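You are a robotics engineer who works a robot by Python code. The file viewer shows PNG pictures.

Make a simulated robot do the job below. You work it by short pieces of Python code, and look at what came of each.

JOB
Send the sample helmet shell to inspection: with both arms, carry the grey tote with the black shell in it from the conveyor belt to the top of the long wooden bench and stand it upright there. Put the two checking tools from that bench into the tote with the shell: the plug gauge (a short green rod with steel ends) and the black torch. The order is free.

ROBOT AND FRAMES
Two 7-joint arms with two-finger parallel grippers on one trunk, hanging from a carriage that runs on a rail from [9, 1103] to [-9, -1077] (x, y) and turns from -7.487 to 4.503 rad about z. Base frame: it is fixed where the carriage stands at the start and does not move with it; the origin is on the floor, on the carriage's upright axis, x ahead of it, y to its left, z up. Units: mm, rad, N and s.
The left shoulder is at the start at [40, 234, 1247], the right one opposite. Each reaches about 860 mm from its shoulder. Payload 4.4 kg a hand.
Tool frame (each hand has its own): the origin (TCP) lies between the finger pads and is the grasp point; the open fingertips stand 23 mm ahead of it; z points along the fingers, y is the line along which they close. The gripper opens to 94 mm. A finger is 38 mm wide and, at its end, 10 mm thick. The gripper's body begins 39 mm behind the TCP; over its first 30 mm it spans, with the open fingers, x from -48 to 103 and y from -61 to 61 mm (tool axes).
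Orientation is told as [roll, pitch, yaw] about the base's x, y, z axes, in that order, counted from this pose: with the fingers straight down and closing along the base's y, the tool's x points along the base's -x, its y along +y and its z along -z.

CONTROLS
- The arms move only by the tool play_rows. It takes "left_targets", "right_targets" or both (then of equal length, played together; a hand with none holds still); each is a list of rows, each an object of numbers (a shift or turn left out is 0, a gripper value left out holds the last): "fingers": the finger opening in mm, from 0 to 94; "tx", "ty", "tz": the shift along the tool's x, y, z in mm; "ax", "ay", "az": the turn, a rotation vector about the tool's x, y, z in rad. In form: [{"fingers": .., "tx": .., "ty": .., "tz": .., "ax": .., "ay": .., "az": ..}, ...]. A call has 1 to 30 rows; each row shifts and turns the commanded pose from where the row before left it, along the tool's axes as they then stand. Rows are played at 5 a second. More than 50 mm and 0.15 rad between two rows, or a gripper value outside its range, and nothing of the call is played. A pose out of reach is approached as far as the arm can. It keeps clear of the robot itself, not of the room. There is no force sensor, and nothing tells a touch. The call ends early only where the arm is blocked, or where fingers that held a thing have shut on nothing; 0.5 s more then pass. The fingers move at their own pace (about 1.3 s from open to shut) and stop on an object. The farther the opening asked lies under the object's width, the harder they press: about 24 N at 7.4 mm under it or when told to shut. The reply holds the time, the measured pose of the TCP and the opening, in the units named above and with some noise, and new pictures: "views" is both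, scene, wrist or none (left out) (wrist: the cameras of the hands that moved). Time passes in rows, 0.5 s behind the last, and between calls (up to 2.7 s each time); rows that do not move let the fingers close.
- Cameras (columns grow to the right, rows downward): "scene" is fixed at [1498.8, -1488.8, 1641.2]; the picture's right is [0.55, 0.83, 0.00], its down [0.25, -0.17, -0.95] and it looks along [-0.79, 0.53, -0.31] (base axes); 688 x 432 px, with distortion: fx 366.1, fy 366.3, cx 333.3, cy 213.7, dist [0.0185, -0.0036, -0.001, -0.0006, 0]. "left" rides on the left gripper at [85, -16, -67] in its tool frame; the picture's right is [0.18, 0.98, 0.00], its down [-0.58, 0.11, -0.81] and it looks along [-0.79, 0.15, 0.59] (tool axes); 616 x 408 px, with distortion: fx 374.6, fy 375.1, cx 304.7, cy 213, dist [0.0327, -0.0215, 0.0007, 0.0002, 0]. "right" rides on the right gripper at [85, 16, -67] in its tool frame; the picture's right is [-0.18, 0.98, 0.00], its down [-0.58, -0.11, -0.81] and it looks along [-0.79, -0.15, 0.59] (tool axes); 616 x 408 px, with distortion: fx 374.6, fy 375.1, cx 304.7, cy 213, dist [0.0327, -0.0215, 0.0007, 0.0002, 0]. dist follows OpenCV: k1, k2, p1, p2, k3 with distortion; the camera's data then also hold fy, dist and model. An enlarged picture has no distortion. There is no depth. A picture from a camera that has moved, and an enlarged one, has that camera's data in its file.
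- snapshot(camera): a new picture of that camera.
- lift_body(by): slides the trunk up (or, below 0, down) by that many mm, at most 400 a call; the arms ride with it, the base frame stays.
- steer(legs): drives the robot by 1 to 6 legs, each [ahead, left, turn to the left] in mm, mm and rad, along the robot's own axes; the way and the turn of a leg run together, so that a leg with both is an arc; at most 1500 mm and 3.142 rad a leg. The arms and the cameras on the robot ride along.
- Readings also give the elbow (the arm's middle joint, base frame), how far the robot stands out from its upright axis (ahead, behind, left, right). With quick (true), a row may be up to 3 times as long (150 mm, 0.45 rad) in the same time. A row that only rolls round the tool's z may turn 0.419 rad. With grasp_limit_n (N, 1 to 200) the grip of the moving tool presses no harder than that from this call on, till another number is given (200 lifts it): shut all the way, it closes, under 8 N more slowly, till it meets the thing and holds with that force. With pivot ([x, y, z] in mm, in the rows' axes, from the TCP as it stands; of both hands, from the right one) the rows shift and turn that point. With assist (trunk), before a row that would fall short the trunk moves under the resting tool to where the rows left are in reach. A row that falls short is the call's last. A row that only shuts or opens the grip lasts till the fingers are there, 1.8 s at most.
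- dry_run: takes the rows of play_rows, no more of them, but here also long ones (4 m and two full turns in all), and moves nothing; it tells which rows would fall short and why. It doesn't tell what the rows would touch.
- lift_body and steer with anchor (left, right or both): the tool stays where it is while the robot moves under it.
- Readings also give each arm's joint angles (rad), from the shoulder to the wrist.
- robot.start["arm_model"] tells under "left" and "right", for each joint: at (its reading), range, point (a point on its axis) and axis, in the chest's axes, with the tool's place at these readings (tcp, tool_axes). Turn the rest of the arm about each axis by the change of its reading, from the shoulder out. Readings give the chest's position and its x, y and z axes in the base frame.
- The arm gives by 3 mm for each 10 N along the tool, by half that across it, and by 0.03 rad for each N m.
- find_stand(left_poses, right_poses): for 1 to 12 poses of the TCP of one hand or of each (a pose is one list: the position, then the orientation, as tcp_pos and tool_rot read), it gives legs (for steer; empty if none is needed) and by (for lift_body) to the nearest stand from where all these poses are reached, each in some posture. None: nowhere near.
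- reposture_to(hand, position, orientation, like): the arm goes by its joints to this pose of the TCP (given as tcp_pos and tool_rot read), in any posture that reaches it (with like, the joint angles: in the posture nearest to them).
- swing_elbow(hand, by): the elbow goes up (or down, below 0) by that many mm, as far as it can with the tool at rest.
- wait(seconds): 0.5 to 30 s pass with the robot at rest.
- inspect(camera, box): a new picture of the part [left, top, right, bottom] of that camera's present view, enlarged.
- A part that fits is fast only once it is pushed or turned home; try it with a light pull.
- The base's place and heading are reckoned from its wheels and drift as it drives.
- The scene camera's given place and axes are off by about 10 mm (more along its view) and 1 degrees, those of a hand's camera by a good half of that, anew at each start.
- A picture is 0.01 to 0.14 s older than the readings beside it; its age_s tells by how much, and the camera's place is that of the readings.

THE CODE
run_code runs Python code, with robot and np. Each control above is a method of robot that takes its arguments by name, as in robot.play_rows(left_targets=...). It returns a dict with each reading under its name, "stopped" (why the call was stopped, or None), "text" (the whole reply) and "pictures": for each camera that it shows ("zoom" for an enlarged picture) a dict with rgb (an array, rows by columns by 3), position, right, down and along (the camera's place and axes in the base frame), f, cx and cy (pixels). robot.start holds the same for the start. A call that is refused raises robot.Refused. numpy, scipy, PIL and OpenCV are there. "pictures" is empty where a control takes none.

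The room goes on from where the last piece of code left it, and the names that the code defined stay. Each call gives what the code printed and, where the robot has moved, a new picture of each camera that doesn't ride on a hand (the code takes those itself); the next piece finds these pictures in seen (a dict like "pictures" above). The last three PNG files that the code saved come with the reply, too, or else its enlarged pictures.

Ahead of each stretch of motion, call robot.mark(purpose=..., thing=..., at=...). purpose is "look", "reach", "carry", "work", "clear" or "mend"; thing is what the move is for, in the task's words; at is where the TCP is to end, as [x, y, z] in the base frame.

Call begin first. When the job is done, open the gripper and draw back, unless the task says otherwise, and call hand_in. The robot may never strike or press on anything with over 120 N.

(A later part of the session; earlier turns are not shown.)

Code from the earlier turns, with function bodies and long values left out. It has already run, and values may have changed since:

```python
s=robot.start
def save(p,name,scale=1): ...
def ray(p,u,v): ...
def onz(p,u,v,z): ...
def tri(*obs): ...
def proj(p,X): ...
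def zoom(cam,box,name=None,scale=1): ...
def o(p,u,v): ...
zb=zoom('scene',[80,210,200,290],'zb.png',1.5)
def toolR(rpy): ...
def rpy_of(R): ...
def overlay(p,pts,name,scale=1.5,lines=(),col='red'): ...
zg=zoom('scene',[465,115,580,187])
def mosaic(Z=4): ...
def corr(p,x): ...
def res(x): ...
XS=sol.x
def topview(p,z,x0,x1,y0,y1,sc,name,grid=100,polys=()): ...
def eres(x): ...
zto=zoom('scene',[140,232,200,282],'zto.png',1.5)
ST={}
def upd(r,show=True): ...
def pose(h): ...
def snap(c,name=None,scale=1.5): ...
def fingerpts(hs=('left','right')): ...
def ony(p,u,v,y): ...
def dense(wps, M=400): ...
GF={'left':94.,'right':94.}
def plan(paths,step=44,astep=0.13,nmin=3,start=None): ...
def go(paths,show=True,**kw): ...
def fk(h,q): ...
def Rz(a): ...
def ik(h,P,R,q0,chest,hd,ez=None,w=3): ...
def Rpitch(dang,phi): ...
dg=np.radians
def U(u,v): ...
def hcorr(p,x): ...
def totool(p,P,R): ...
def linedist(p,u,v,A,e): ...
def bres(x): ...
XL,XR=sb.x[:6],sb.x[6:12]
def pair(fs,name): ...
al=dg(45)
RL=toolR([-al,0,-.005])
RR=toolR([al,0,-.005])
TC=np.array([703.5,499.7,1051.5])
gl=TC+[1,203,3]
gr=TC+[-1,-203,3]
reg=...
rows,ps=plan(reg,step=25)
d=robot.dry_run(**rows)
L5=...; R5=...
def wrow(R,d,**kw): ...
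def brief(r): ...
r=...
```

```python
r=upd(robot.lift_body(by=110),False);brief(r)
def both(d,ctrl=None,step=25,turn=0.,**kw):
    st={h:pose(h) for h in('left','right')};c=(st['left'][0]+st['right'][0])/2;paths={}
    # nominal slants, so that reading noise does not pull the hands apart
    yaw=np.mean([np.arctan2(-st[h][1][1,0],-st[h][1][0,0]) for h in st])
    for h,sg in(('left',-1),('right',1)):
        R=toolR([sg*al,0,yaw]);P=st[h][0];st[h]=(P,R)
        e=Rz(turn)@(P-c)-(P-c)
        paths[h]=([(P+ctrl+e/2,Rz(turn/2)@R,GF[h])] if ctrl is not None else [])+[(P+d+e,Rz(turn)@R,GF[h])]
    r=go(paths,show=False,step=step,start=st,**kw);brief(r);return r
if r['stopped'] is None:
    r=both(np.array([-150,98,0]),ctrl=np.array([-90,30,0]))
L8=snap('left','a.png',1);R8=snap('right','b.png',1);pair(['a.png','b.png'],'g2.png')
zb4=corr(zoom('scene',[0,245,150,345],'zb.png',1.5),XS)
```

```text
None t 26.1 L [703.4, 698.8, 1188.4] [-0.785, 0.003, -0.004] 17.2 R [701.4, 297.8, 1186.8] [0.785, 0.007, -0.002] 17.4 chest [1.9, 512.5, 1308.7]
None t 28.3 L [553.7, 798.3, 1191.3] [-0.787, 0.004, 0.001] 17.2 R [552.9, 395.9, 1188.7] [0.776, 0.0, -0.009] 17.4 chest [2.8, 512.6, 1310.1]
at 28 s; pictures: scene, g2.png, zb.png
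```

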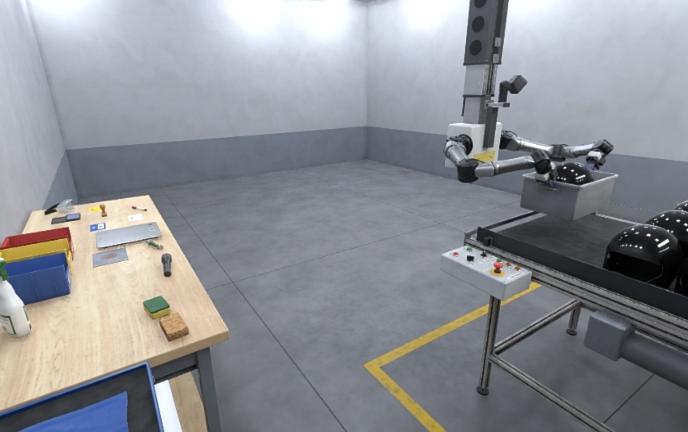

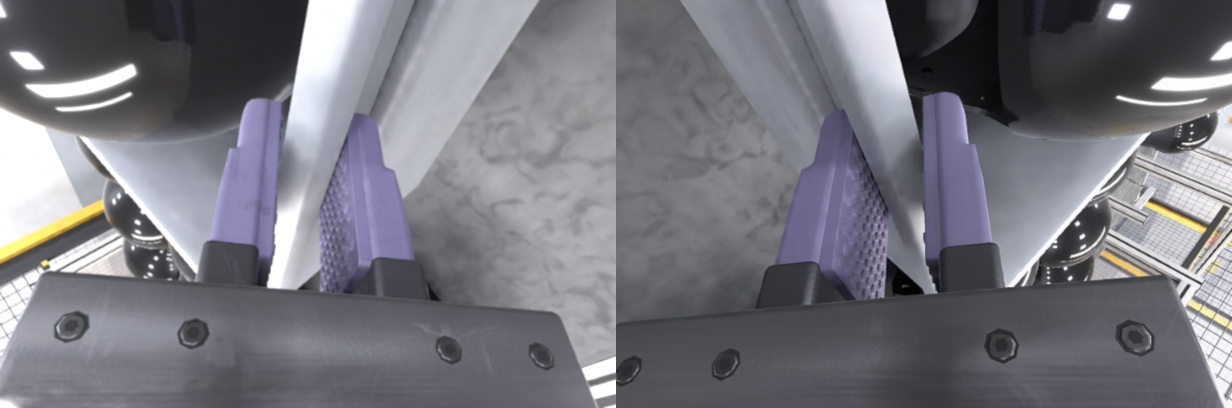

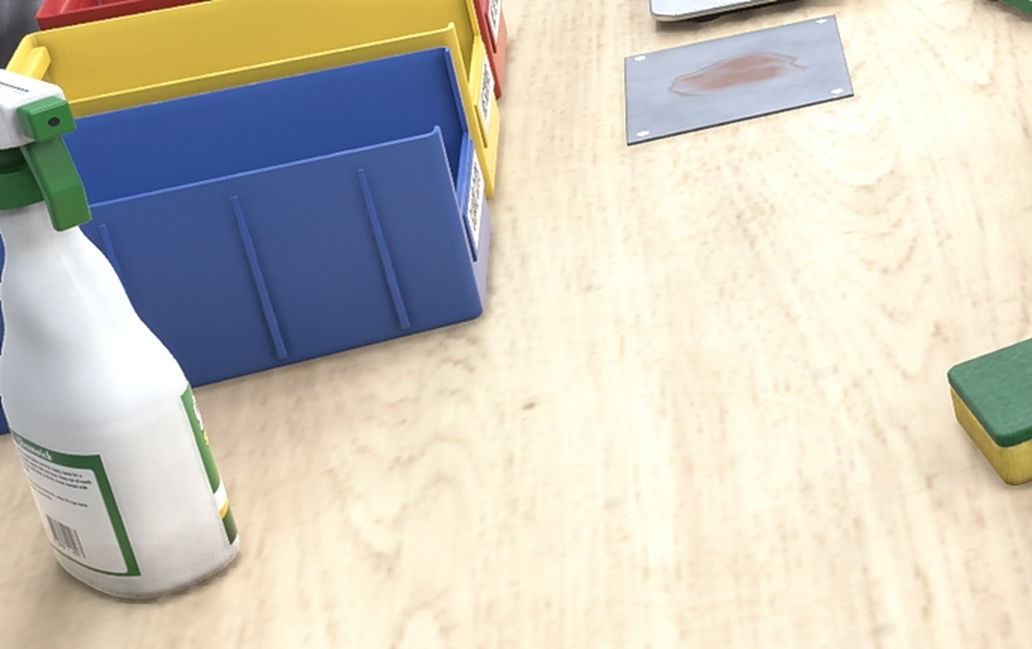

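```python
def onx(p,u,v,x):
    o_,d=ray(p,u,v); return o_+d*(x-o_[0])/d[0]
print('bottle base',[onz(zb4,*U(u,v),900).round() for u,v in((62,565),(90,590),(135,598),(190,586),(225,570),(238,550))])
print('bottle side',onx(zb4,*U(238,535),50).round(),onx(zb4,*U(188,382),50).round(),'trigger',onx(zb4,*U(90,220),100).round(),onx(zb4,*U(74,125),110).round())
print('bin',onz(zb4,*U(482,316),900).round(),onx(zb4,*U(439,128),-140).round(),'sponge',onz(zb4,*U(1010,484),900).round(),onz(zb4,*U(956,412),900).round())
r=upd(robot.steer(legs=[[900,-900,-1.585]]))
L9=snap('left','a.png',1);R9=snap('right','b.png',1);pair(['a.png','b.png'],'g2.png')
```

```text
bottle base [array([   32., -1851.,   900.]), array([   67., -1835.,   900.]), array([   88., -1815.,   900.]), array([   91., -1793.,   900.]), array([   85., -1780.,   900.]), array([   68., -1776.,   900.])]
bottle side [   50. -1778.   899.] [   50. -1778.   990.] trigger [  100. -1783.  1106.] [  110. -1776.  1158.]
bin [ -141. -1677.   900.] [ -140. -1673.  1025.] sponge [  231. -1436.   900.] [  138. -1451.   900.]
time: 34.8
left_tcp_pos: [250.1, -1185.6, 1189.8]
left_tool_rot: [-0.784, 0.003, -1.628]
left_finger_gap: 17.2
left_joint angles: [1.114, 0.929, -0.895, 1.567, 1.97, -1.454, 0.553]
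left_elbow: [503.9, -909.7, 1218.5]
right_tcp_pos: [-151.2, -1162.4, 1189.3]
right_tool_rot: [0.787, -0.001, -1.633]
right_finger_gap: 17.4
right_joint angles: [1.312, 0.757, -1.218, 1.712, -1.25, 1.136, -2.278]
right_elbow: [-490.3, -925.9, 1248.8]
trunk travel left (down, up): [-448.0, 322.0]
robot x, y, heading: [-8.0, -621.5, -1.606]
stands out: [610.0, 94.0, 600.0, 550.0]
chest position: [-5.0, -618.7, 1310.8]
chest axes: [[-0.0429, -0.9991, -0.0014], [0.9991, -0.0429, -0.0001], [0.0001, -0.0014, 1.0]]
cut short: leg 1
at 35 s; pictures: scene, g2.png
```

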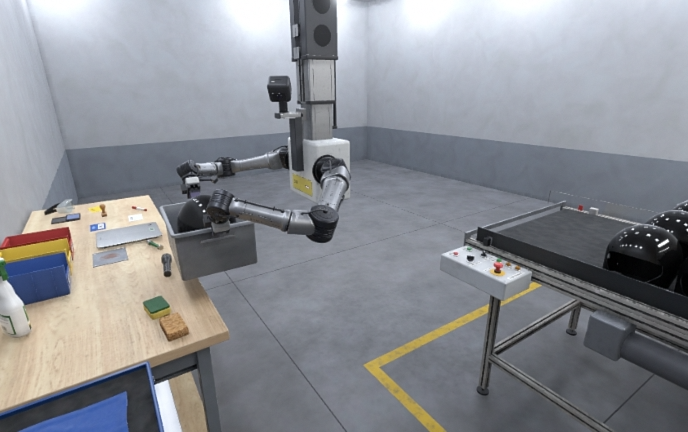

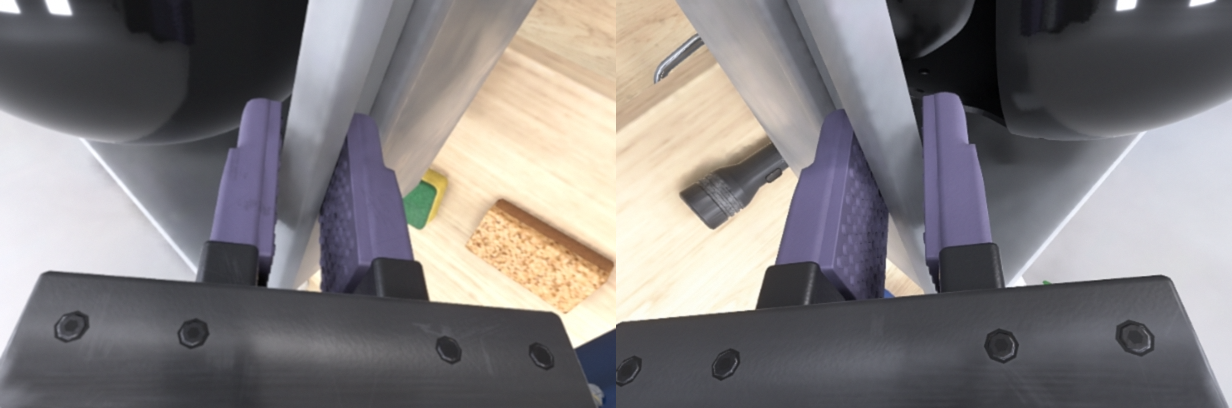

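```python
def totepose():
    a,b=pose('left')[0],pose('right')[0];d=a-b
    return (a+b)/2-[0,0,2.5],np.arctan2(d[1],d[0])
def totelines(c,yaw):
    def rr(a,b,z,rad):
        p=[]
        for (sx,sy),t0 in zip(((1,1),(-1,1),(-1,-1),(1,-1)),(0,90,180,270)):
            for t in np.radians(np.linspace(t0,t0+90,4)): p.append([sx*(a-rad)+rad*np.cos(t),sy*(b-rad)+rad*np.sin(t),z])
        return [c+Rz(yaw)@q for q in p+p[:1]]
    return [rr(200,150,0,20),rr(188,138,-180,10)]
c9,y9=totepose();print(c9,y9)
z9=corr(zoom('scene',[130,165,310,290]),XS);overlay(z9,[],'z9.png',lines=totelines(c9,y9))
zl9=hcorr(zoom('left',[380,130,616,330],'zl9.png',1.5),XL)
zc9=corr(zoom('scene',[130,285,230,350],'zc9.png',1.5),XS)
```

```text
[   49.45 -1174.    1187.05] -0.05774783217285393
at 35 s; pictures: z9.png, zl9.png, zc9.png
```

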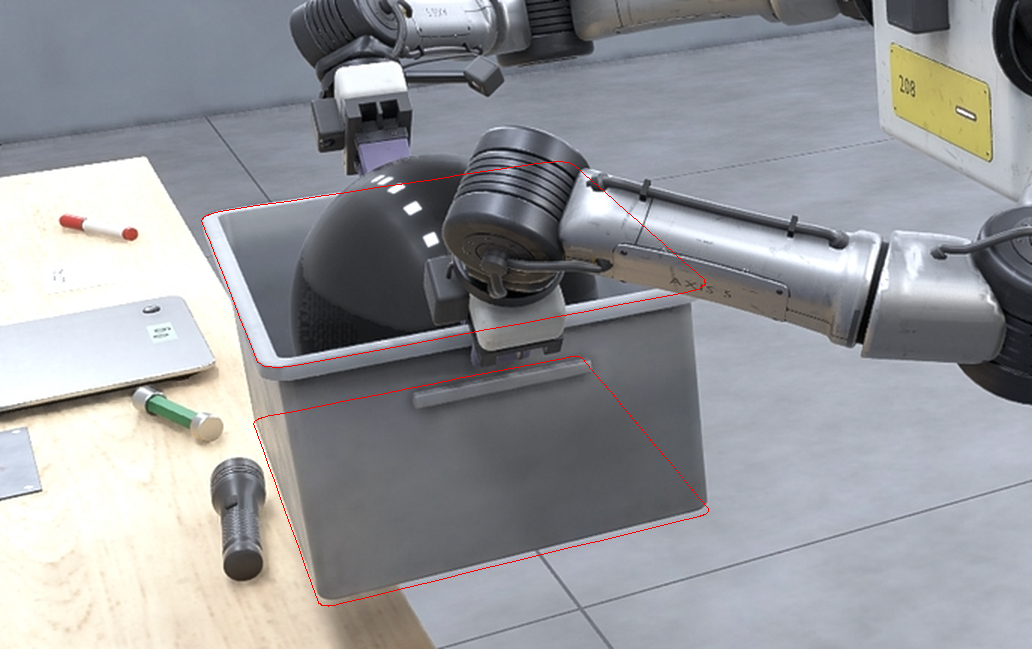

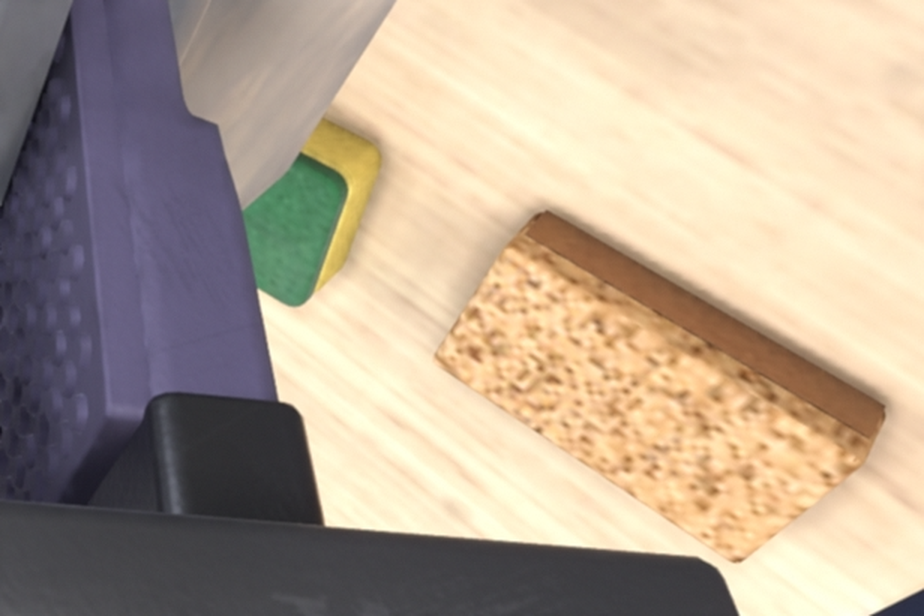

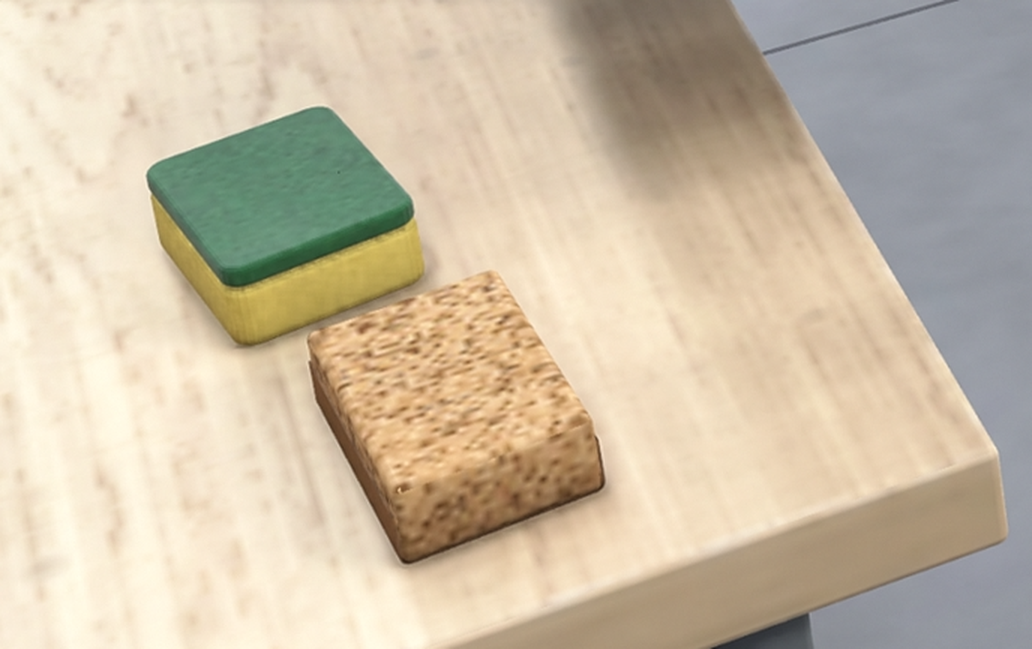

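```python
O=lambda p,u,v:(p,*U(u,v))
for a,b in(((885,408),(605,484)),((737,562),(398,493)),((436,356),(309,335)),((300,305),(230,272))): print(tri(O(zl9,*a),O(zc9,*b)))
R9c=hcorr(R9,XR);L9c=hcorr(L9,XL)
print('torch head',tri((R9c,80,211),O(corr(zto,XS),467,335)))
print('edge',onz(R9c,0,128,900),onz(R9c,100,63,900),onz(L9c,512,47,900),onz(L9c,615,97,900))
obs_={'sponge':[(130,-1452),(232,-1440),(125,-1385)],'bottle':[(50,-1777),(68,-1776),(85,-1780),(25,-1785)],'bin':[(-140,-1673),(-140,-1760)]}
def clr(c,yaw):
    out={}
    for n,ps_ in obs_.items():
        q=np.abs((np.array(ps_)-c)@Rz(yaw)[:2,:2])-([190,140] if n!='bottle' else [200,150])
        out[n]=round(float(np.min(np.linalg.norm(np.maximum(q,0),axis=1)+np.minimum(q.max(1),0))))
    return out
for yaw in(0,-.06,-.12,-.2):
    for cx in(90,120):
        b=max(range(-1640,-1580),key=lambda cy:min(clr([cx,cy],yaw).values()));print(yaw,cx,b,clr([cx,b],yaw))
```

```text
(array([  389.2, -1349.5,   903.8]), [0.2, 0.2])
(array([  394.5, -1409.2,   928.6]), [0.0, 0.0])
(array([  286.9, -1417.7,   927.5]), [1.2, 1.2])
(array([  238.3, -1434.8,   931.5]), [1.2, 1.2])
torch head (array([ -223.2, -1312.5,   922. ]), [0.6, 0.6])
edge [ -213.44205306 -1226.44324215   900.        ] [ -122.56208619 -1229.29059964   900.        ] [  215.99260191 -1232.53766242   900.        ] [  299.57063898 -1232.30383199   900.        ]
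0 90 -1609 {'sponge': 17, 'bottle': 17, 'bin': 40}
0 120 -1609 {'sponge': 17, 'bottle': 17, 'bin': 70}
-0.06 90 -1609 {'sponge': 19, 'bottle': 18, 'bin': 36}
-0.06 120 -1611 {'sponge': 19, 'bottle': 18, 'bin': 65}
-0.12 90 -1608 {'sponge': 20, 'bottle': 19, 'bin': 31}
-0.12 120 -1612 {'sponge': 20, 'bottle': 19, 'bin': 61}
-0.2 90 -1607 {'sponge': 20, 'bottle': 20, 'bin': 22}
-0.2 120 -1613 {'sponge': 20, 'bottle': 20, 'bin': 53}
at 35 s; pictures: none, as the robot has not moved
```

```python
robot.mark(purpose='carry',thing='grey tote with the black shell',at=[-95,-1606,1083])
r=upd(robot.steer(legs=[[420,-7,0.09]]))
c10,y10=totepose();print(c10,y10)
L10=snap('left','a.png',1.2);R10=snap('right','b.png',1.2);pair(['a.png','b.png'],'g2.png')
z10=corr(zoom('scene',[0,180,240,360]),XS);overlay(z10,[],'z9.png',scale=2,lines=totelines(c10,y10)+totelines(np.array([105,-1614,1081.]),-0.03)[1:])
```

```text
time: 37.7
left_tcp_pos: [295.1, -1577.4, 1190.2]
left_tool_rot: [-0.789, -0.001, -1.539]
left_finger_gap: 17.2
left_joint angles: [1.112, 0.929, -0.894, 1.567, 1.972, -1.45, 0.55]
left_elbow: [522.2, -1281.6, 1220.6]
right_tcp_pos: [-106.1, -1590.3, 1188.9]
right_tool_rot: [0.789, -0.003, -1.545]
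right_finger_gap: 17.4
right_joint angles: [1.309, 0.757, -1.218, 1.714, -1.251, 1.133, -2.279]
right_elbow: [-465.6, -1385.7, 1243.2]
trunk travel left (down, up): [-448.0, 322.0]
robot x, y, heading: [-5.1, -1039.9, -1.527]
stands out: [610.0, 94.0, 600.0, 550.0]
chest position: [-8.4, -1036.3, 1311.5]
chest axes: [[0.0477, -0.9989, -0.0009], [0.9989, 0.0477, -0.0002], [0.0002, -0.0009, 1.0]]
[   94.5  -1583.85  1187.05] 0.03214246560363974
at 38 s; pictures: scene, g2.png, z9.png
```

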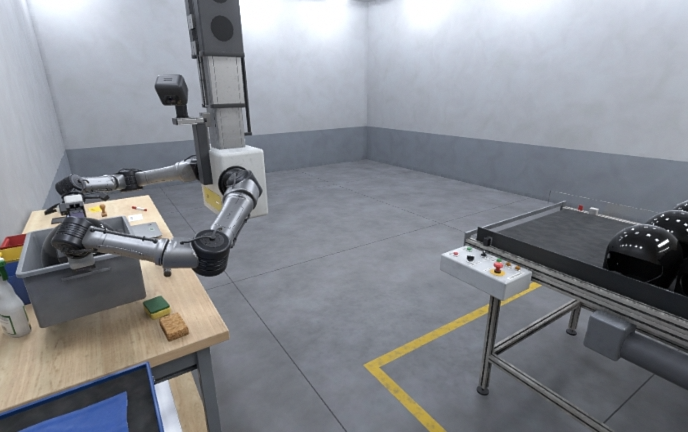

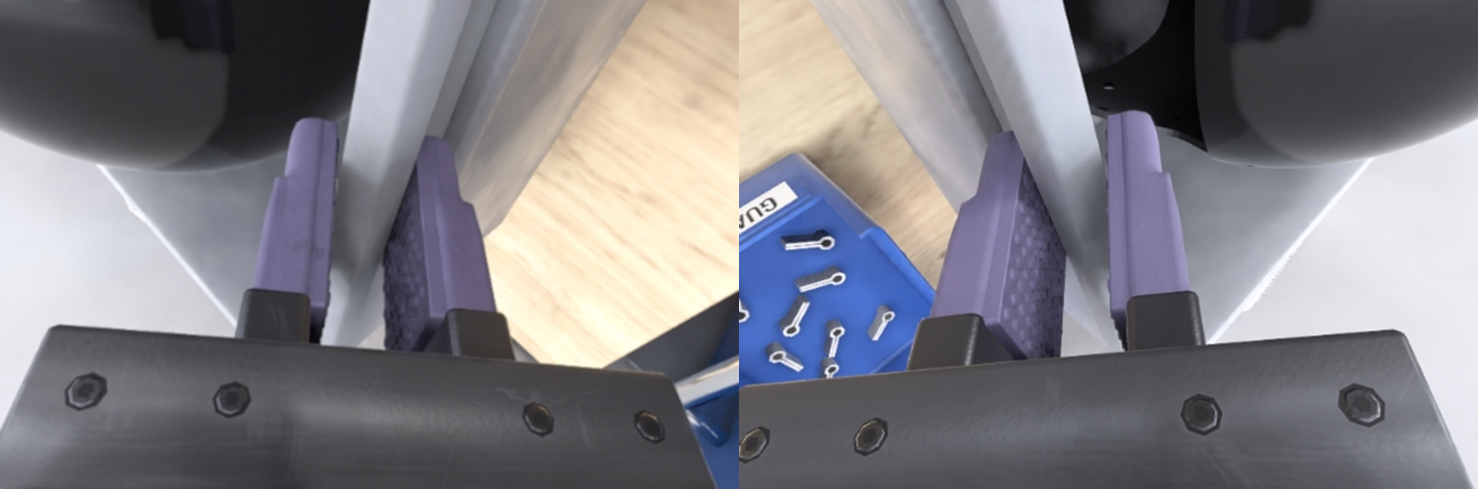

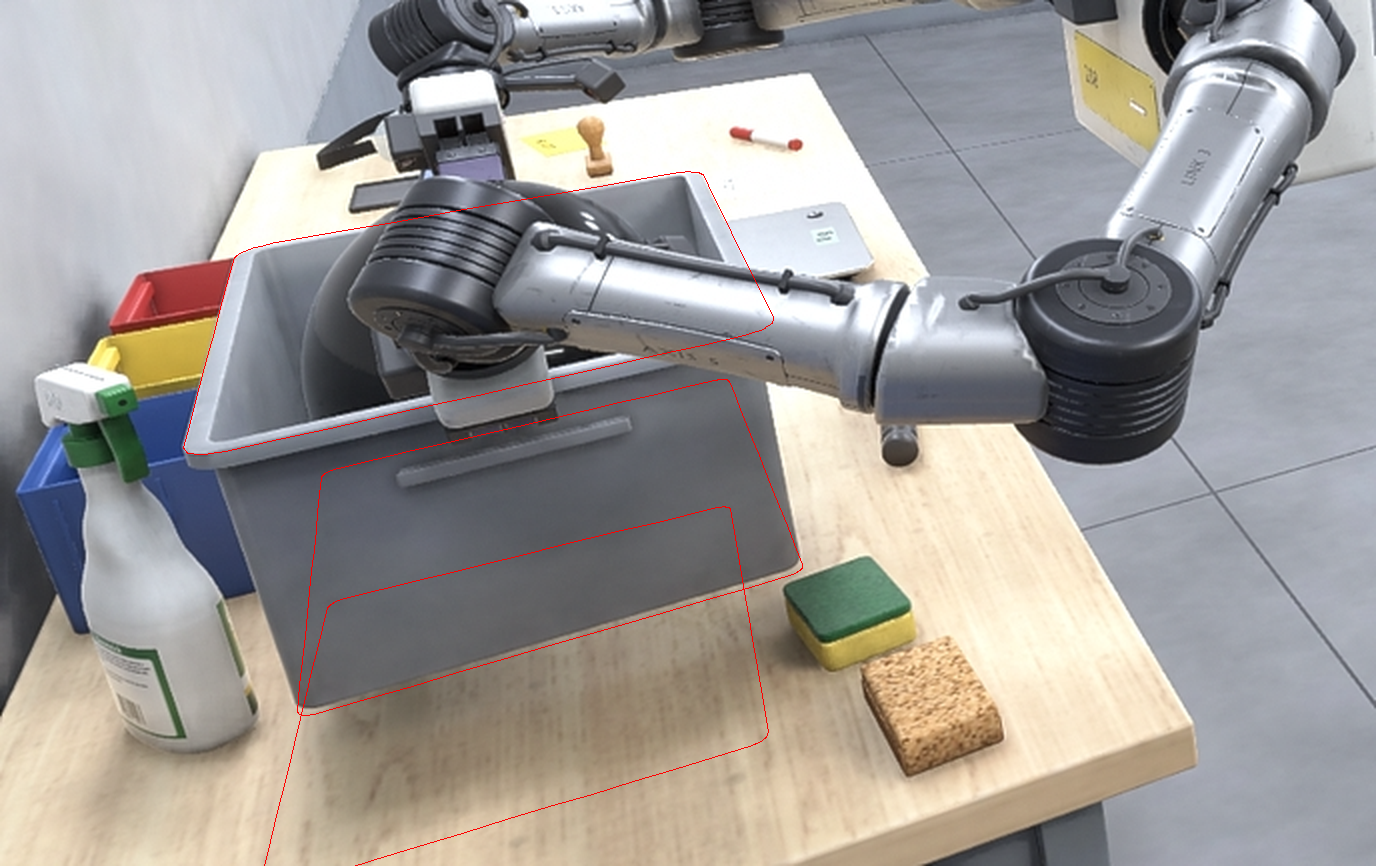

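```python
r=both(np.array([10,-29,-108.5]),ctrl=np.array([10,-30,-45]),turn=-0.04,step=15)
c11,y11=totepose();print(c11,y11)
L11=snap('left','a.png',1.2);R11=snap('right','b.png',1.2);pair(['a.png','b.png'],'g2.png')
z11=corr(zoom('scene',[0,225,200,385]),XS);overlay(z11,[],'z9.png',scale=2,lines=totelines(c11,y11)[:1])
```

```text
None t 40.2 L [306.8, -1617.6, 1081.1] [-0.792, 0.0, -1.579] 17.2 R [-95.2, -1612.4, 1081.0] [0.791, -0.007, -1.585] 17.4 chest [-8.5, -1036.6, 1311.5]
[  105.8  -1615.    1078.55] -0.012934601998230395
at 40 s; pictures: scene, g2.png, z9.png
```

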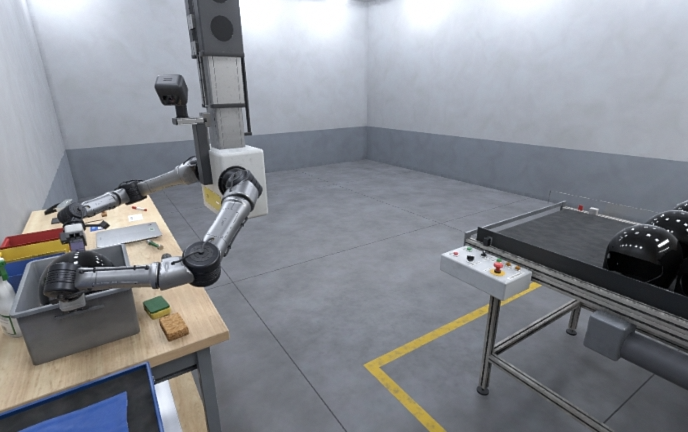

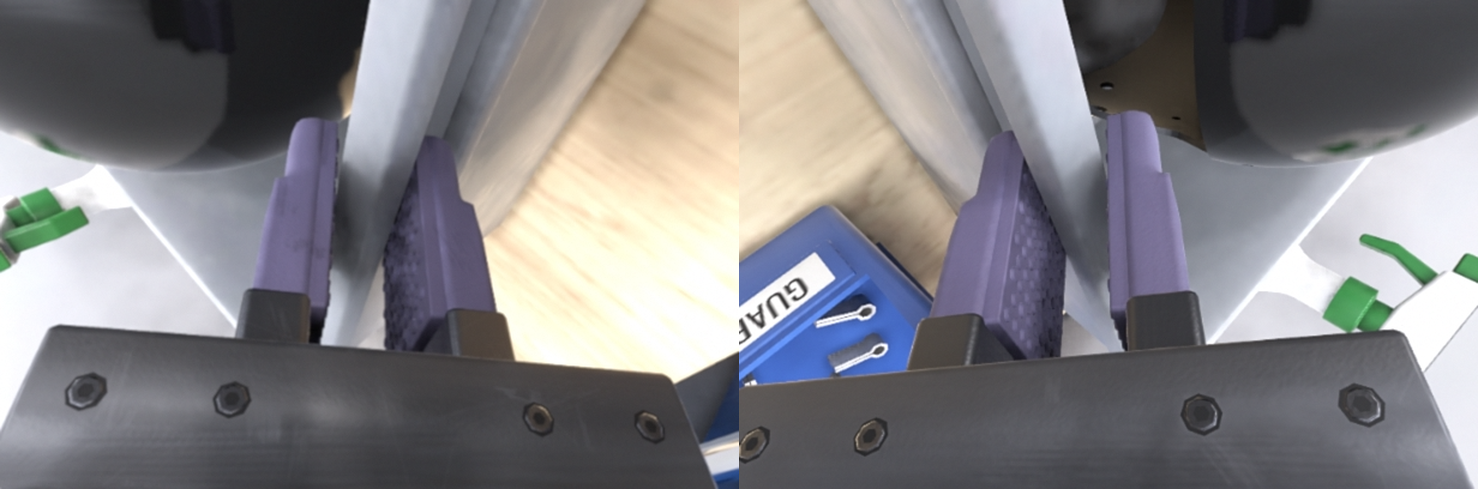

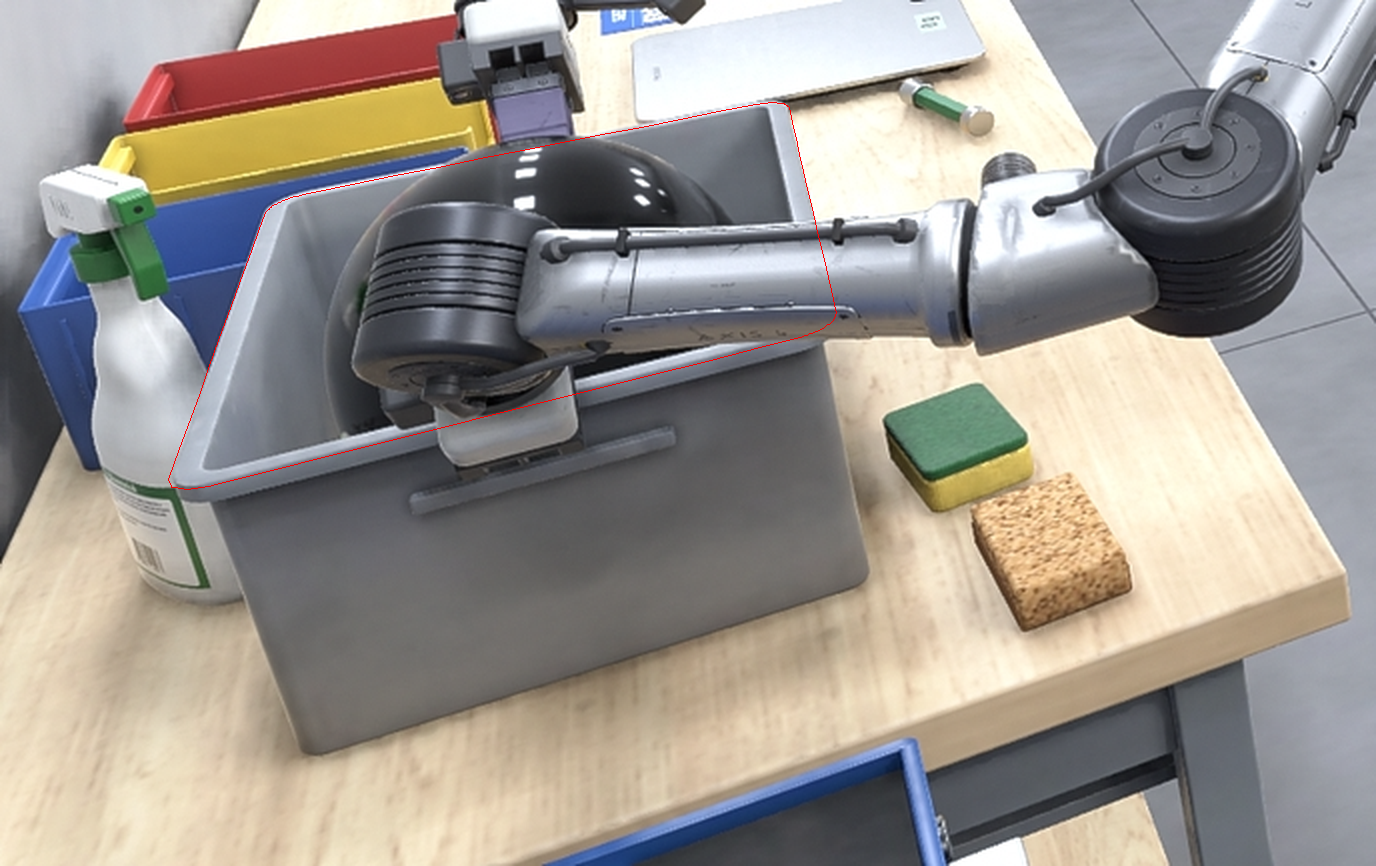

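```python
ztoc=corr(zto,XS);ZB=901.5
def width(p,a,b,z): return np.linalg.norm(onz(p,*U(*a),z)-onz(p,*U(*b),z))
print('gauge dia',width(ztoc,(376,201),(434,201),915),'tail',width(ztoc,(432,540),(534,540),917),'head',width(ztoc,(401,345),(539,345),923))
for n,(u,v),z in(('g near',(405,201),ZB+14),('g nogo sh',(379,193),ZB+14),('g go sh',(263,139),ZB+14),('g far',(231,126),ZB+14),('tail',(483,541),ZB+15),('headfront',(467,337),ZB+22),('button',(453,387),ZB+35)): print(n,onz(ztoc,*U(u,v),z).round(1))
for z in(918,922,926): print('scale top edge',onz(ztoc,*U(200,82),z).round(),onz(ztoc,*U(385,46),z).round())
print('scale foot',onz(ztoc,*U(325,78),ZB).round(), 'edge bottom',onx(ztoc,*U(385,56),-545).round(),onx(ztoc,*U(385,43),-545).round())
zgc=corr(zg,XS);P0=np.array(s['right_tcp_pos']);R0_=toolR(s['right_tool_rot'])
for n,uv,x in(('box',(608,431),48),('box',(650,424),48),('box top',(617,364),48),('block',(527,448),21),('block',(642,428),21),('white',(545,400),27)): print(n,(R0_.T@(onx(zgc,*U(*uv),P0[0]+x)-P0)).round())
print('cam',[(R0_.T@(ony(zgc,*U(*uv),P0[1]+y)-P0)).round() for uv,y in(((364,346),3),((341,316),3),((400,338),30))])
zq=corr(zoom('scene',[135,232,175,257],'zq.png',1.5),XS)
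```

```text
gauge dia 22.56488873588363 tail 33.70442144733409 head 49.41104943109727
g near [ -382.  -1309.5   915.5]
g nogo sh [ -396.2 -1316.5   915.5]
g go sh [ -480.8 -1345.9   915.5]
g far [ -502.9 -1354.6   915.5]
tail [  -65.7 -1335.3   916.5]
headfront [ -218.8 -1313.5   923.5]
button [ -148.  -1327.8   936.5]
scale top edge [ -554. -1359.   918.] [ -553. -1290.   918.]
scale top edge [ -543. -1360.   922.] [ -542. -1291.   922.]
scale top edge [ -532. -1360.   926.] [ -530. -1292.   926.]
scale foot [ -575. -1312.   902.] edge bottom [ -545. -1292.   917.] [ -545. -1291.   922.]
box [-48. -23. -47.]
box [-48.  12. -46.]
box top [-48. -25. -78.]
block [-21. -41. -37.]
block [-21.  56. -35.]
white [-27. -43. -61.]
cam [array([ 95.,   3., -65.]), array([110.,   3., -79.]), array([ 93.,  30., -67.])]
at 40 s; pictures: zq.png
```

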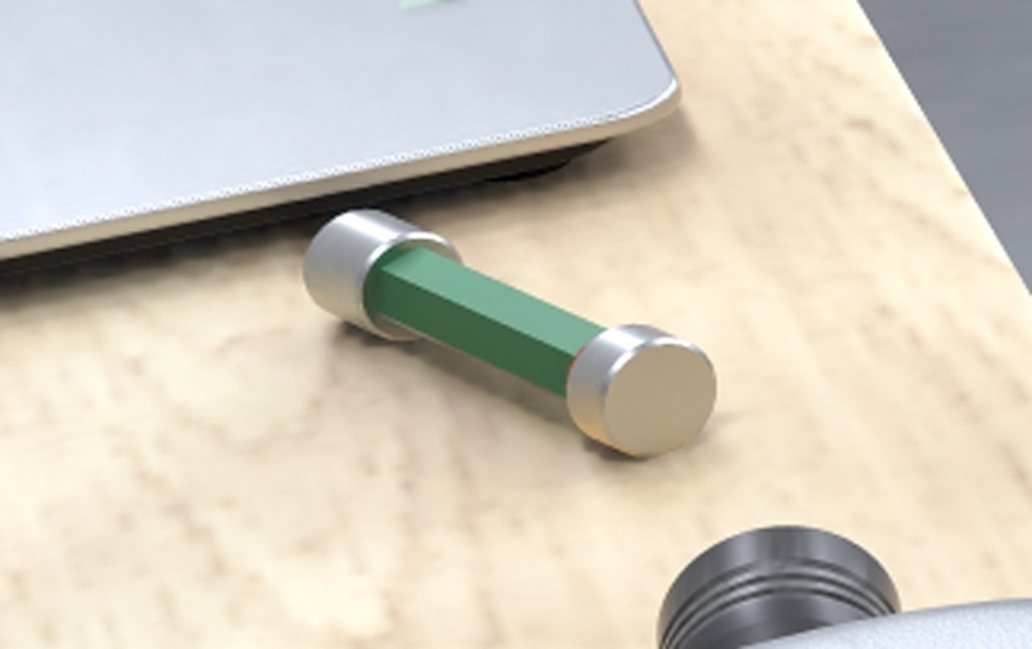

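```python
def gpose(end,dang,phi,along,zc):
    R=Rpitch(dang,phi);c=np.r_[np.array(end)+along*np.array([np.cos(dang),np.sin(dang)]),zc]
    return c-R@np.array([-19,0,23.]),R
Pt,Rt=gpose((-66,-1335.3),dg(172),dg(55),19,ZB+2);Pg,Rg=gpose((-507,-1354.6),dg(20.3),dg(42),10,ZB+2);print(Pt,Pg)
def sim(ps,chest,hd,q0=None,every=2):
    out={}
    for h,(P,R,F) in ps.items():
        q=np.array(ST[h+'_joint angles']) if q0 is None else q0[h];print(h)
        for i in range(1,len(P)):
            q,er,pts=ik(h,P[i],R[i],q,chest,hd)
            if i%every==0 or i==len(P)-1 or er>1: print('  ',i,P[i].round(),q.round(2),round(er,1),'el',pts[3].round(),'wr',pts[5].round())
        out[h]=q
    return out
(Pl,Rl),(Pr,Rr)=pose('left'),pose('right')
GFs=dict(GF);GF.update(left=50,right=46)
app={'left':[(Pl-Rl[:,2]*110,Rl,50),([370,-1380,1230],Rpitch(dg(120),dg(15)),50),([40,-1290,1170],Rt,50),(Pt+[15,-2,70],Rt,50)],
     'right':[(Pr-Rr[:,2]*110,Rr,46),([-330,-1520,1180],Rpitch(dg(50),dg(20)),46),([-510,-1360,1100],Rg,46),(Pg+[-5,-2,70],Rg,46)]}
rows,ps=plan(app);GF.update(GFs)
ch=np.array(ST['chest position']);hd=-1.523
fin={h:(np.r_[ps[h][0],[P]],np.r_[ps[h][1],[R]],0) for h,P,R in(('left',Pt,Rt),('right',Pg,Rg))}
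qq=sim(fin,ch,hd)
for h,R in(('left',Rt),('right',Rg)): rows[h+'_targets'].append(wrow(R,[-15 if h=='left' else 5,2,-70]))
print(robot.dry_run(**rows)['text'])
```

```text
[  -76.94984488 -1333.76109966   932.25614688] [ -498.81246619 -1351.57133928   933.30581251]
left
   2 [  334. -1602.  1115.] [ 1.04  0.88 -0.92  1.35  1.91 -1.49  0.35] 0.0 el [  510. -1285.  1197.] wr [  444. -1604.  1233.]
   4 [  337. -1543.  1153.] [ 1.07  1.03 -0.93  1.63  1.91 -1.52  0.7 ] 0.0 el [  544. -1248.  1224.] wr [  433. -1550.  1283.]
   6 [  307. -1480.  1171.] [ 1.08  1.12 -0.96  1.89  1.94 -1.51  1.1 ] 0.0 el [  561. -1223.  1239.] wr [  395. -1497.  1305.]
   8 [  253. -1423.  1173.] [ 1.08  1.14 -0.99  2.11  1.97 -1.44  1.53] 0.0 el [  564. -1217.  1241.] wr [  343. -1449.  1306.]
   10 [  185. -1377.  1161.] [ 1.05  1.07 -1.04  2.29  1.92 -1.28  1.95] 0.0 el [  552. -1233.  1225.] wr [  283. -1409.  1286.]
   12 [  110. -1345.  1135.] [ 0.99  0.93 -1.12  2.4   1.73 -1.11  2.35] 0.0 el [  521. -1264.  1187.] wr [  221. -1376.  1249.]
   14 [   35. -1328.  1096.] [ 0.87  0.74 -1.21  2.39  1.42 -0.99  2.68] 0.0 el [  470. -1287.  1130.] wr [  158. -1354.  1199.]
   16 [  -31. -1327.  1042.] [ 0.74  0.57 -1.28  2.27  1.17 -0.92  2.81] 0.0 el [  414. -1287.  1072.] wr [   99. -1347.  1137.]
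   18 [  -62. -1336.  1002.] [ 0.69  0.48 -1.32  2.14  1.12 -0.86  2.76] 0.0 el [  385. -1283.  1049.] wr [   69. -1354.  1095.]
   19 [  -77. -1334.   932.] [ 0.61  0.44 -1.39  1.97  1.1  -0.75  2.62] 0.0 el [  370. -1265.  1027.] wr [   54. -1352.  1025.]
right
   2 [ -136. -1605.  1111.] [ 1.19  0.79 -1.25  1.65 -1.31  1.08 -2.34] 0.0 el [ -472. -1368.  1215.] wr [ -247. -1604.  1230.]
   4 [ -208. -1575.  1137.] [ 1.26  0.96 -1.26  1.75 -1.26  1.22 -2.14] 0.0 el [ -518. -1333.  1246.] wr [ -304. -1579.  1268.]
   6 [ -276. -1536.  1143.] [ 1.28  1.12 -1.28  1.83 -1.21  1.34 -1.99] 0.0 el [ -555. -1289.  1265.] wr [ -360. -1551.  1280.]
   8 [ -339. -1493.  1136.] [ 1.26  1.28 -1.3   1.87 -1.14  1.41 -1.89] 0.0 el [ -584. -1237.  1278.] wr [ -419. -1519.  1274.]
   10 [ -397. -1450.  1119.] [ 1.21  1.43 -1.33  1.88 -1.07  1.44 -1.87] 0.0 el [ -603. -1184.  1290.] wr [ -479. -1485.  1255.]
   12 [ -444. -1411.  1095.] [ 1.15  1.55 -1.39  1.85 -1.    1.42 -1.9 ] 0.0 el [ -612. -1142.  1301.] wr [ -532. -1450.  1225.]
   14 [ -480. -1380.  1064.] [ 1.08  1.62 -1.46  1.8  -0.94  1.38 -1.98] 0.0 el [ -615. -1118.  1309.] wr [ -575. -1419.  1189.]
   16 [ -501. -1359.  1027.] [ 1.02  1.64 -1.54  1.73 -0.89  1.32 -2.07] 0.0 el [ -616. -1112.  1309.] wr [ -602. -1397.  1149.]
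   18 [ -504. -1354.  1003.] [ 0.99  1.61 -1.57  1.7  -0.87  1.27 -2.11] 0.0 el [ -615. -1118.  1303.] wr [ -605. -1391.  1124.]
   19 [ -499. -1352.   933.] [ 0.9   1.5  -1.64  1.59 -0.84  1.15 -2.22] 0.0 el [ -610. -1148.  1275.] wr [ -600. -1389.  1054.]
every row is in reach
at 40 s; pictures: scene
```

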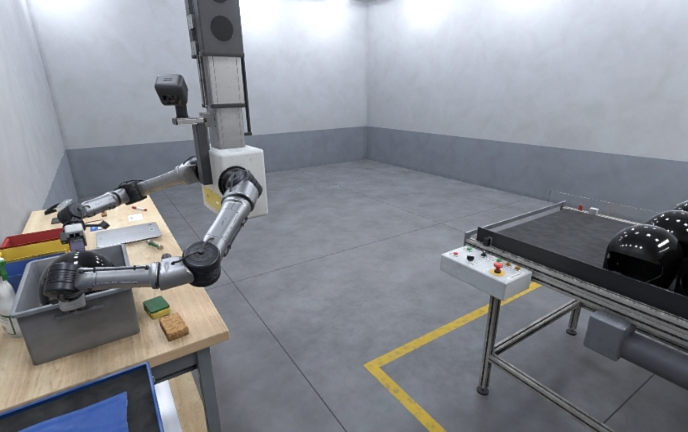

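```python
robot.mark(purpose='clear',thing='grey tote',at=[-135,-1605,1111])
r=upd(robot.play_rows(left_targets=[dict(fingers=50)],right_targets=[dict(fingers=46)]),False);brief(r);GF.update(left=50,right=46)
L12=hcorr(snap('left'),XL);R12=hcorr(snap('right'),XR)
robot.mark(purpose='reach',thing='black torch (left hand) and plug gauge (right hand)',at=[float(x) for x in Pt])
r=go(app)
L13=hcorr(snap('left','L13.png'),XL);R13=hcorr(snap('right','R13.png'),XR)
z13=corr(zoom('scene',[0,190,260,385]),XS);overlay(z13,fingerpts(),'z9.png',scale=2,lines=totelines(c11,y11)[:1])
```

```text
None t 41.8 L [305.6, -1615.1, 1079.9] [-0.792, 0.0, -1.579] 50.6 R [-94.8, -1613.1, 1081.8] [0.791, -0.007, -1.584] 46.4 chest [-8.6, -1038.4, 1311.6]
time: 45.9
left_tcp_pos: [-60.8, -1334.6, 1001.2]
left_tool_rot: [-0.001, 0.954, -0.144]
left_finger_gap: 50.6
left_joint angles: [0.723, 0.492, -1.365, 2.143, 1.11, -0.834, 2.791]
left_elbow: [389.2, -1290.9, 1054.8]
right_tcp_pos: [-504.8, -1350.3, 1003.6]
right_tool_rot: [-0.003, 0.731, -2.786]
right_finger_gap: 46.4
right_joint angles: [0.923, 1.623, -1.511, 1.71, -0.874, 1.269, -2.115]
right_elbow: [-613.7, -1116.1, 1306.8]
left joints allow a turn about the tool's z of: [6.283, -0.873]
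right joints allow a turn about the tool's z of: [5.061, -0.873]
trunk travel left (down, up): [-448.0, 322.0]
robot x, y, heading: [-5.1, -1040.2, -1.527]
stands out: [377.0, 94.0, 453.0, 688.0]
chest position: [-8.5, -1038.5, 1311.4]
chest axes: [[0.0478, -0.9989, -0.0002], [0.9989, 0.0478, 0.0], [0.0, -0.0002, 1.0]]
at 46 s; pictures: scene, L13.png, R13.png, z9.png
```

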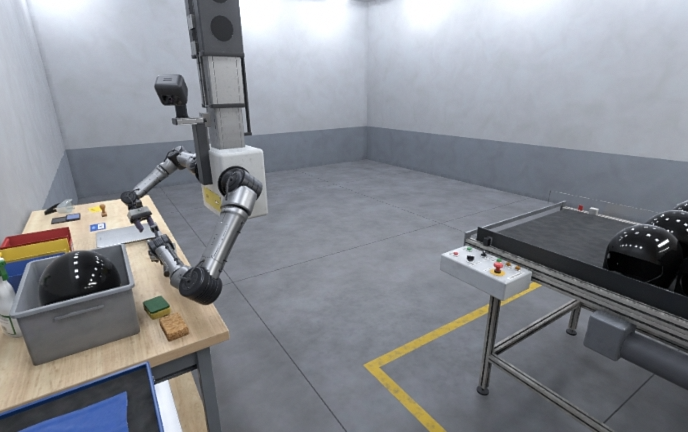

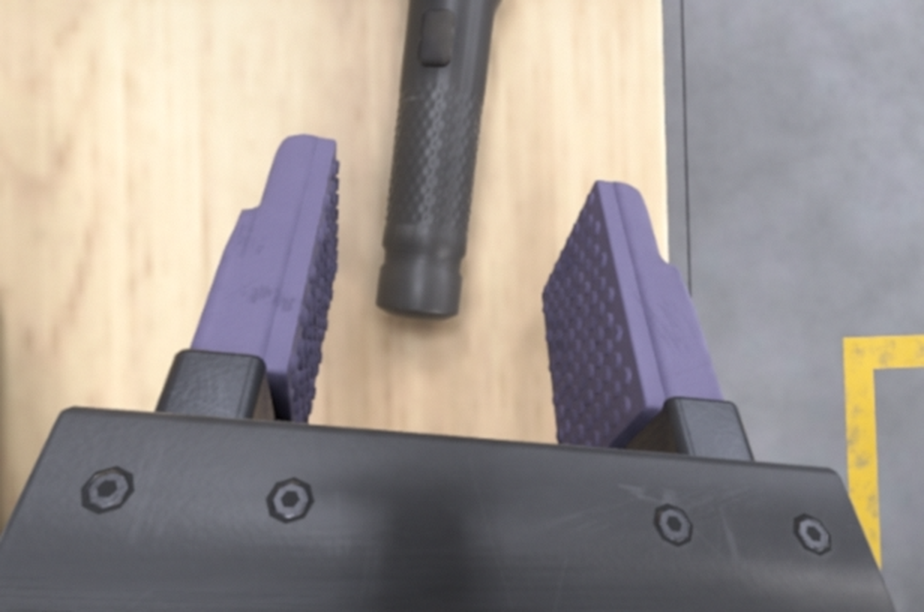

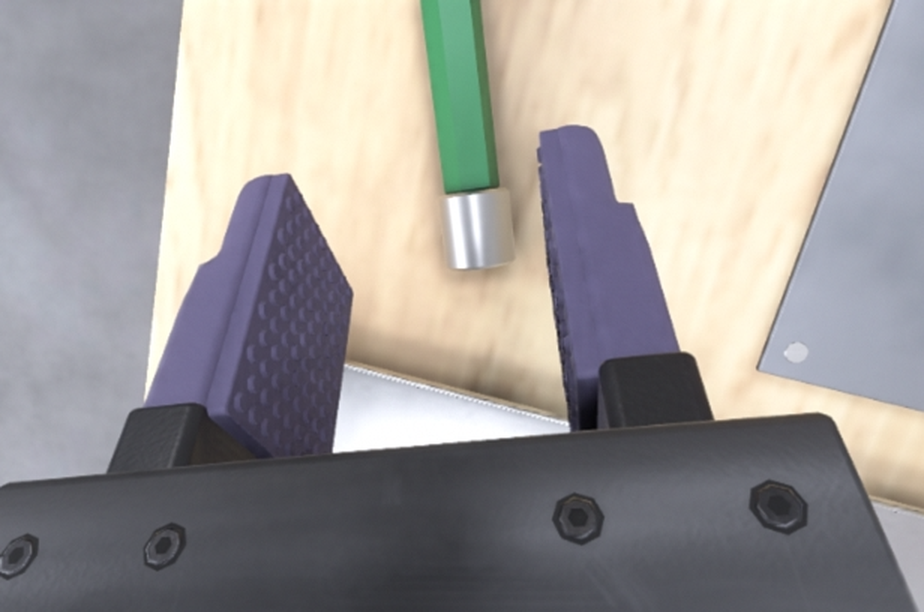

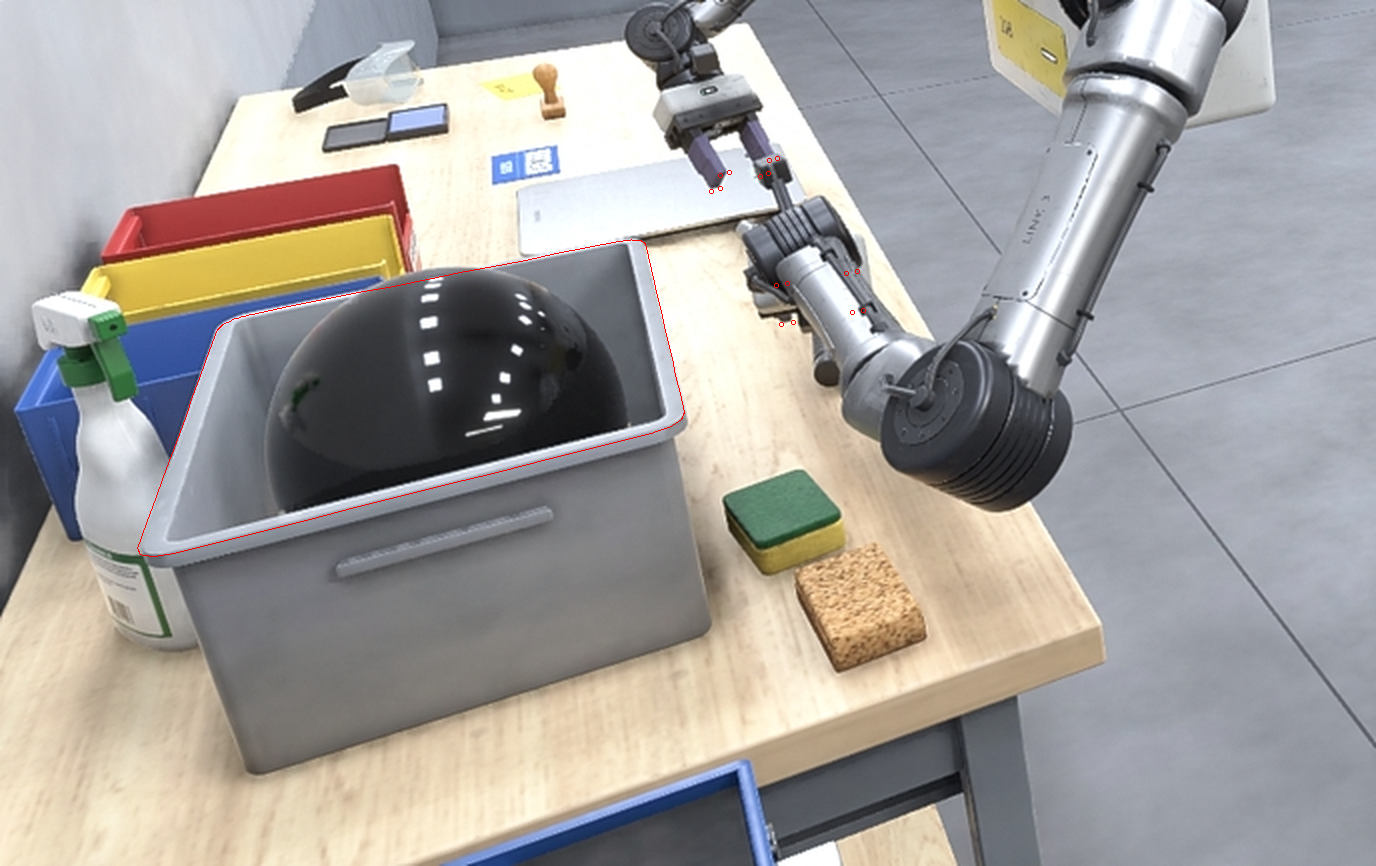

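```python
zbc=corr(zb,XS)
print('button',tri(O(L13,437,38),O(ztoc,452,384)))
print('plate hole',tri(O(R13,795,352),O(zbc,379,310)),'plate corner',tri(O(R13,758,370),O(zbc,396,303)))
print('GO shoulder top',tri(O(R13,470,193),O(zq,409,230)),'GO end top',tri(O(R13,477,267),O(zq,356,209)))
for n,p,uvs,z in(('tail',L13,((377,305),(459,312),(418,313),(389,180),(472,190),(405,50),(488,60)),ZB+15),('gauge',R13,((448,266),(515,262),(442,197),(509,189),(420,2),(480,2)),ZB+12.5),('scale',R13,((346,364),(569,423)),922)):
    print(n,[onz(p,*U(*uv),z)[:2].round(1) for uv in uvs])
print('tote bottom',onx(z13,*U(480,706)[0:2],0) if False else onx(z13,(480+.5)/2-.5,(706+.5)/2-.5,294).round(1), 'rim',onx(z13,(480+.5)/2-.5,(477+.5)/2-.5,306).round(1))
```

```text
button (array([ -146.7, -1328.4,   938.2]), [0.3, 0.3])
plate hole (array([ -513.3, -1465.5,   903.5]), [1.9, 1.9]) plate corner (array([ -522.6, -1456. ,   902.6]), [1.5, 1.5])
GO shoulder top (array([ -484. , -1343.9,   926.4]), [0.0, 0.0]) GO end top (array([ -506.2, -1351.5,   925.7]), [0.3, 0.3])
tail [array([  -65.9, -1350. ]), array([  -62.6, -1321.8]), array([  -62.7, -1336.1]), array([ -108.6, -1344.4]), array([ -105.2, -1315.6]), array([ -153.4, -1337.2]), array([ -150.9, -1308.1])]
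gauge [array([ -509.7, -1340.5]), array([ -503.1, -1362.6]), array([ -487.4, -1333.7]), array([ -480.2, -1355. ]), array([ -430.7, -1314.5]), array([ -427.4, -1333.2])]
scale [array([ -550.4, -1313.5]), array([ -551.4, -1393.2])]
tote bottom [  294.  -1623.6   904.1] rim [  306.  -1589.7  1078.1]
at 46 s; pictures: none, as the robot has not moved
```

```python
Pt,Rt=gpose((-63.5,-1336),dg(171.4),dg(55),21,903.5);Pg,Rg=gpose((-506.4,-1351.5),dg(19.6),dg(42),11,903.5)
r=go({'left':[(Pt+[0,0,35],Rt,50),(Pt,Rt,50)],'right':[(Pg+[0,0,35],Rg,46),(Pg,Rg,46)]},step=22,show=False);brief(r)
if r['stopped'] is None:
    r=upd(robot.play_rows(left_targets=[dict(fingers=0)],right_targets=[dict(fingers=0)]));GF.update(left=0,right=0)
print(Pt,Pg)
L14=hcorr(snap('left','L13.png'),XL);R14=hcorr(snap('right','R13.png'),XR)
```

```text
None t 47.3 L [-76.4, -1333.1, 933.7] [0.006, 0.964, -0.138] 50.6 R [-496.3, -1351.3, 931.3] [-0.004, 0.731, -2.802] 46.4 chest [-8.5, -1038.5, 1312.0]
time: 48.5
left_tcp_pos: [-76.3, -1333.2, 933.8]
left_tool_rot: [0.006, 0.964, -0.138]
left_finger_gap: 29.5
left_joint angles: [0.651, 0.45, -1.431, 1.974, 1.114, -0.717, 2.642]
left_elbow: [373.2, -1275.2, 1037.1]
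right_tcp_pos: [-495.8, -1350.8, 931.4]
right_tool_rot: [-0.004, 0.731, -2.802]
right_finger_gap: 23.4
right_joint angles: [0.827, 1.51, -1.574, 1.609, -0.848, 1.131, -2.203]
right_elbow: [-609.4, -1146.9, 1274.0]
left joints allow a turn about the tool's z of: [6.283, -1.047]
right joints allow a turn about the tool's z of: [5.236, -0.698]
trunk travel left (down, up): [-448.0, 322.0]
robot x, y, heading: [-5.1, -1040.2, -1.527]
stands out: [377.0, 94.0, 435.0, 683.0]
chest position: [-8.5, -1038.6, 1312.0]
chest axes: [[0.0478, -0.9989, 0.0], [0.9989, 0.0478, 0.0], [0.0, 0.0, 1.0]]
[  -76.41064222 -1334.04744894   932.25614688] [ -497.23401863 -1348.23614085   933.30581251]
at 49 s; pictures: scene, L13.png, R13.png
```

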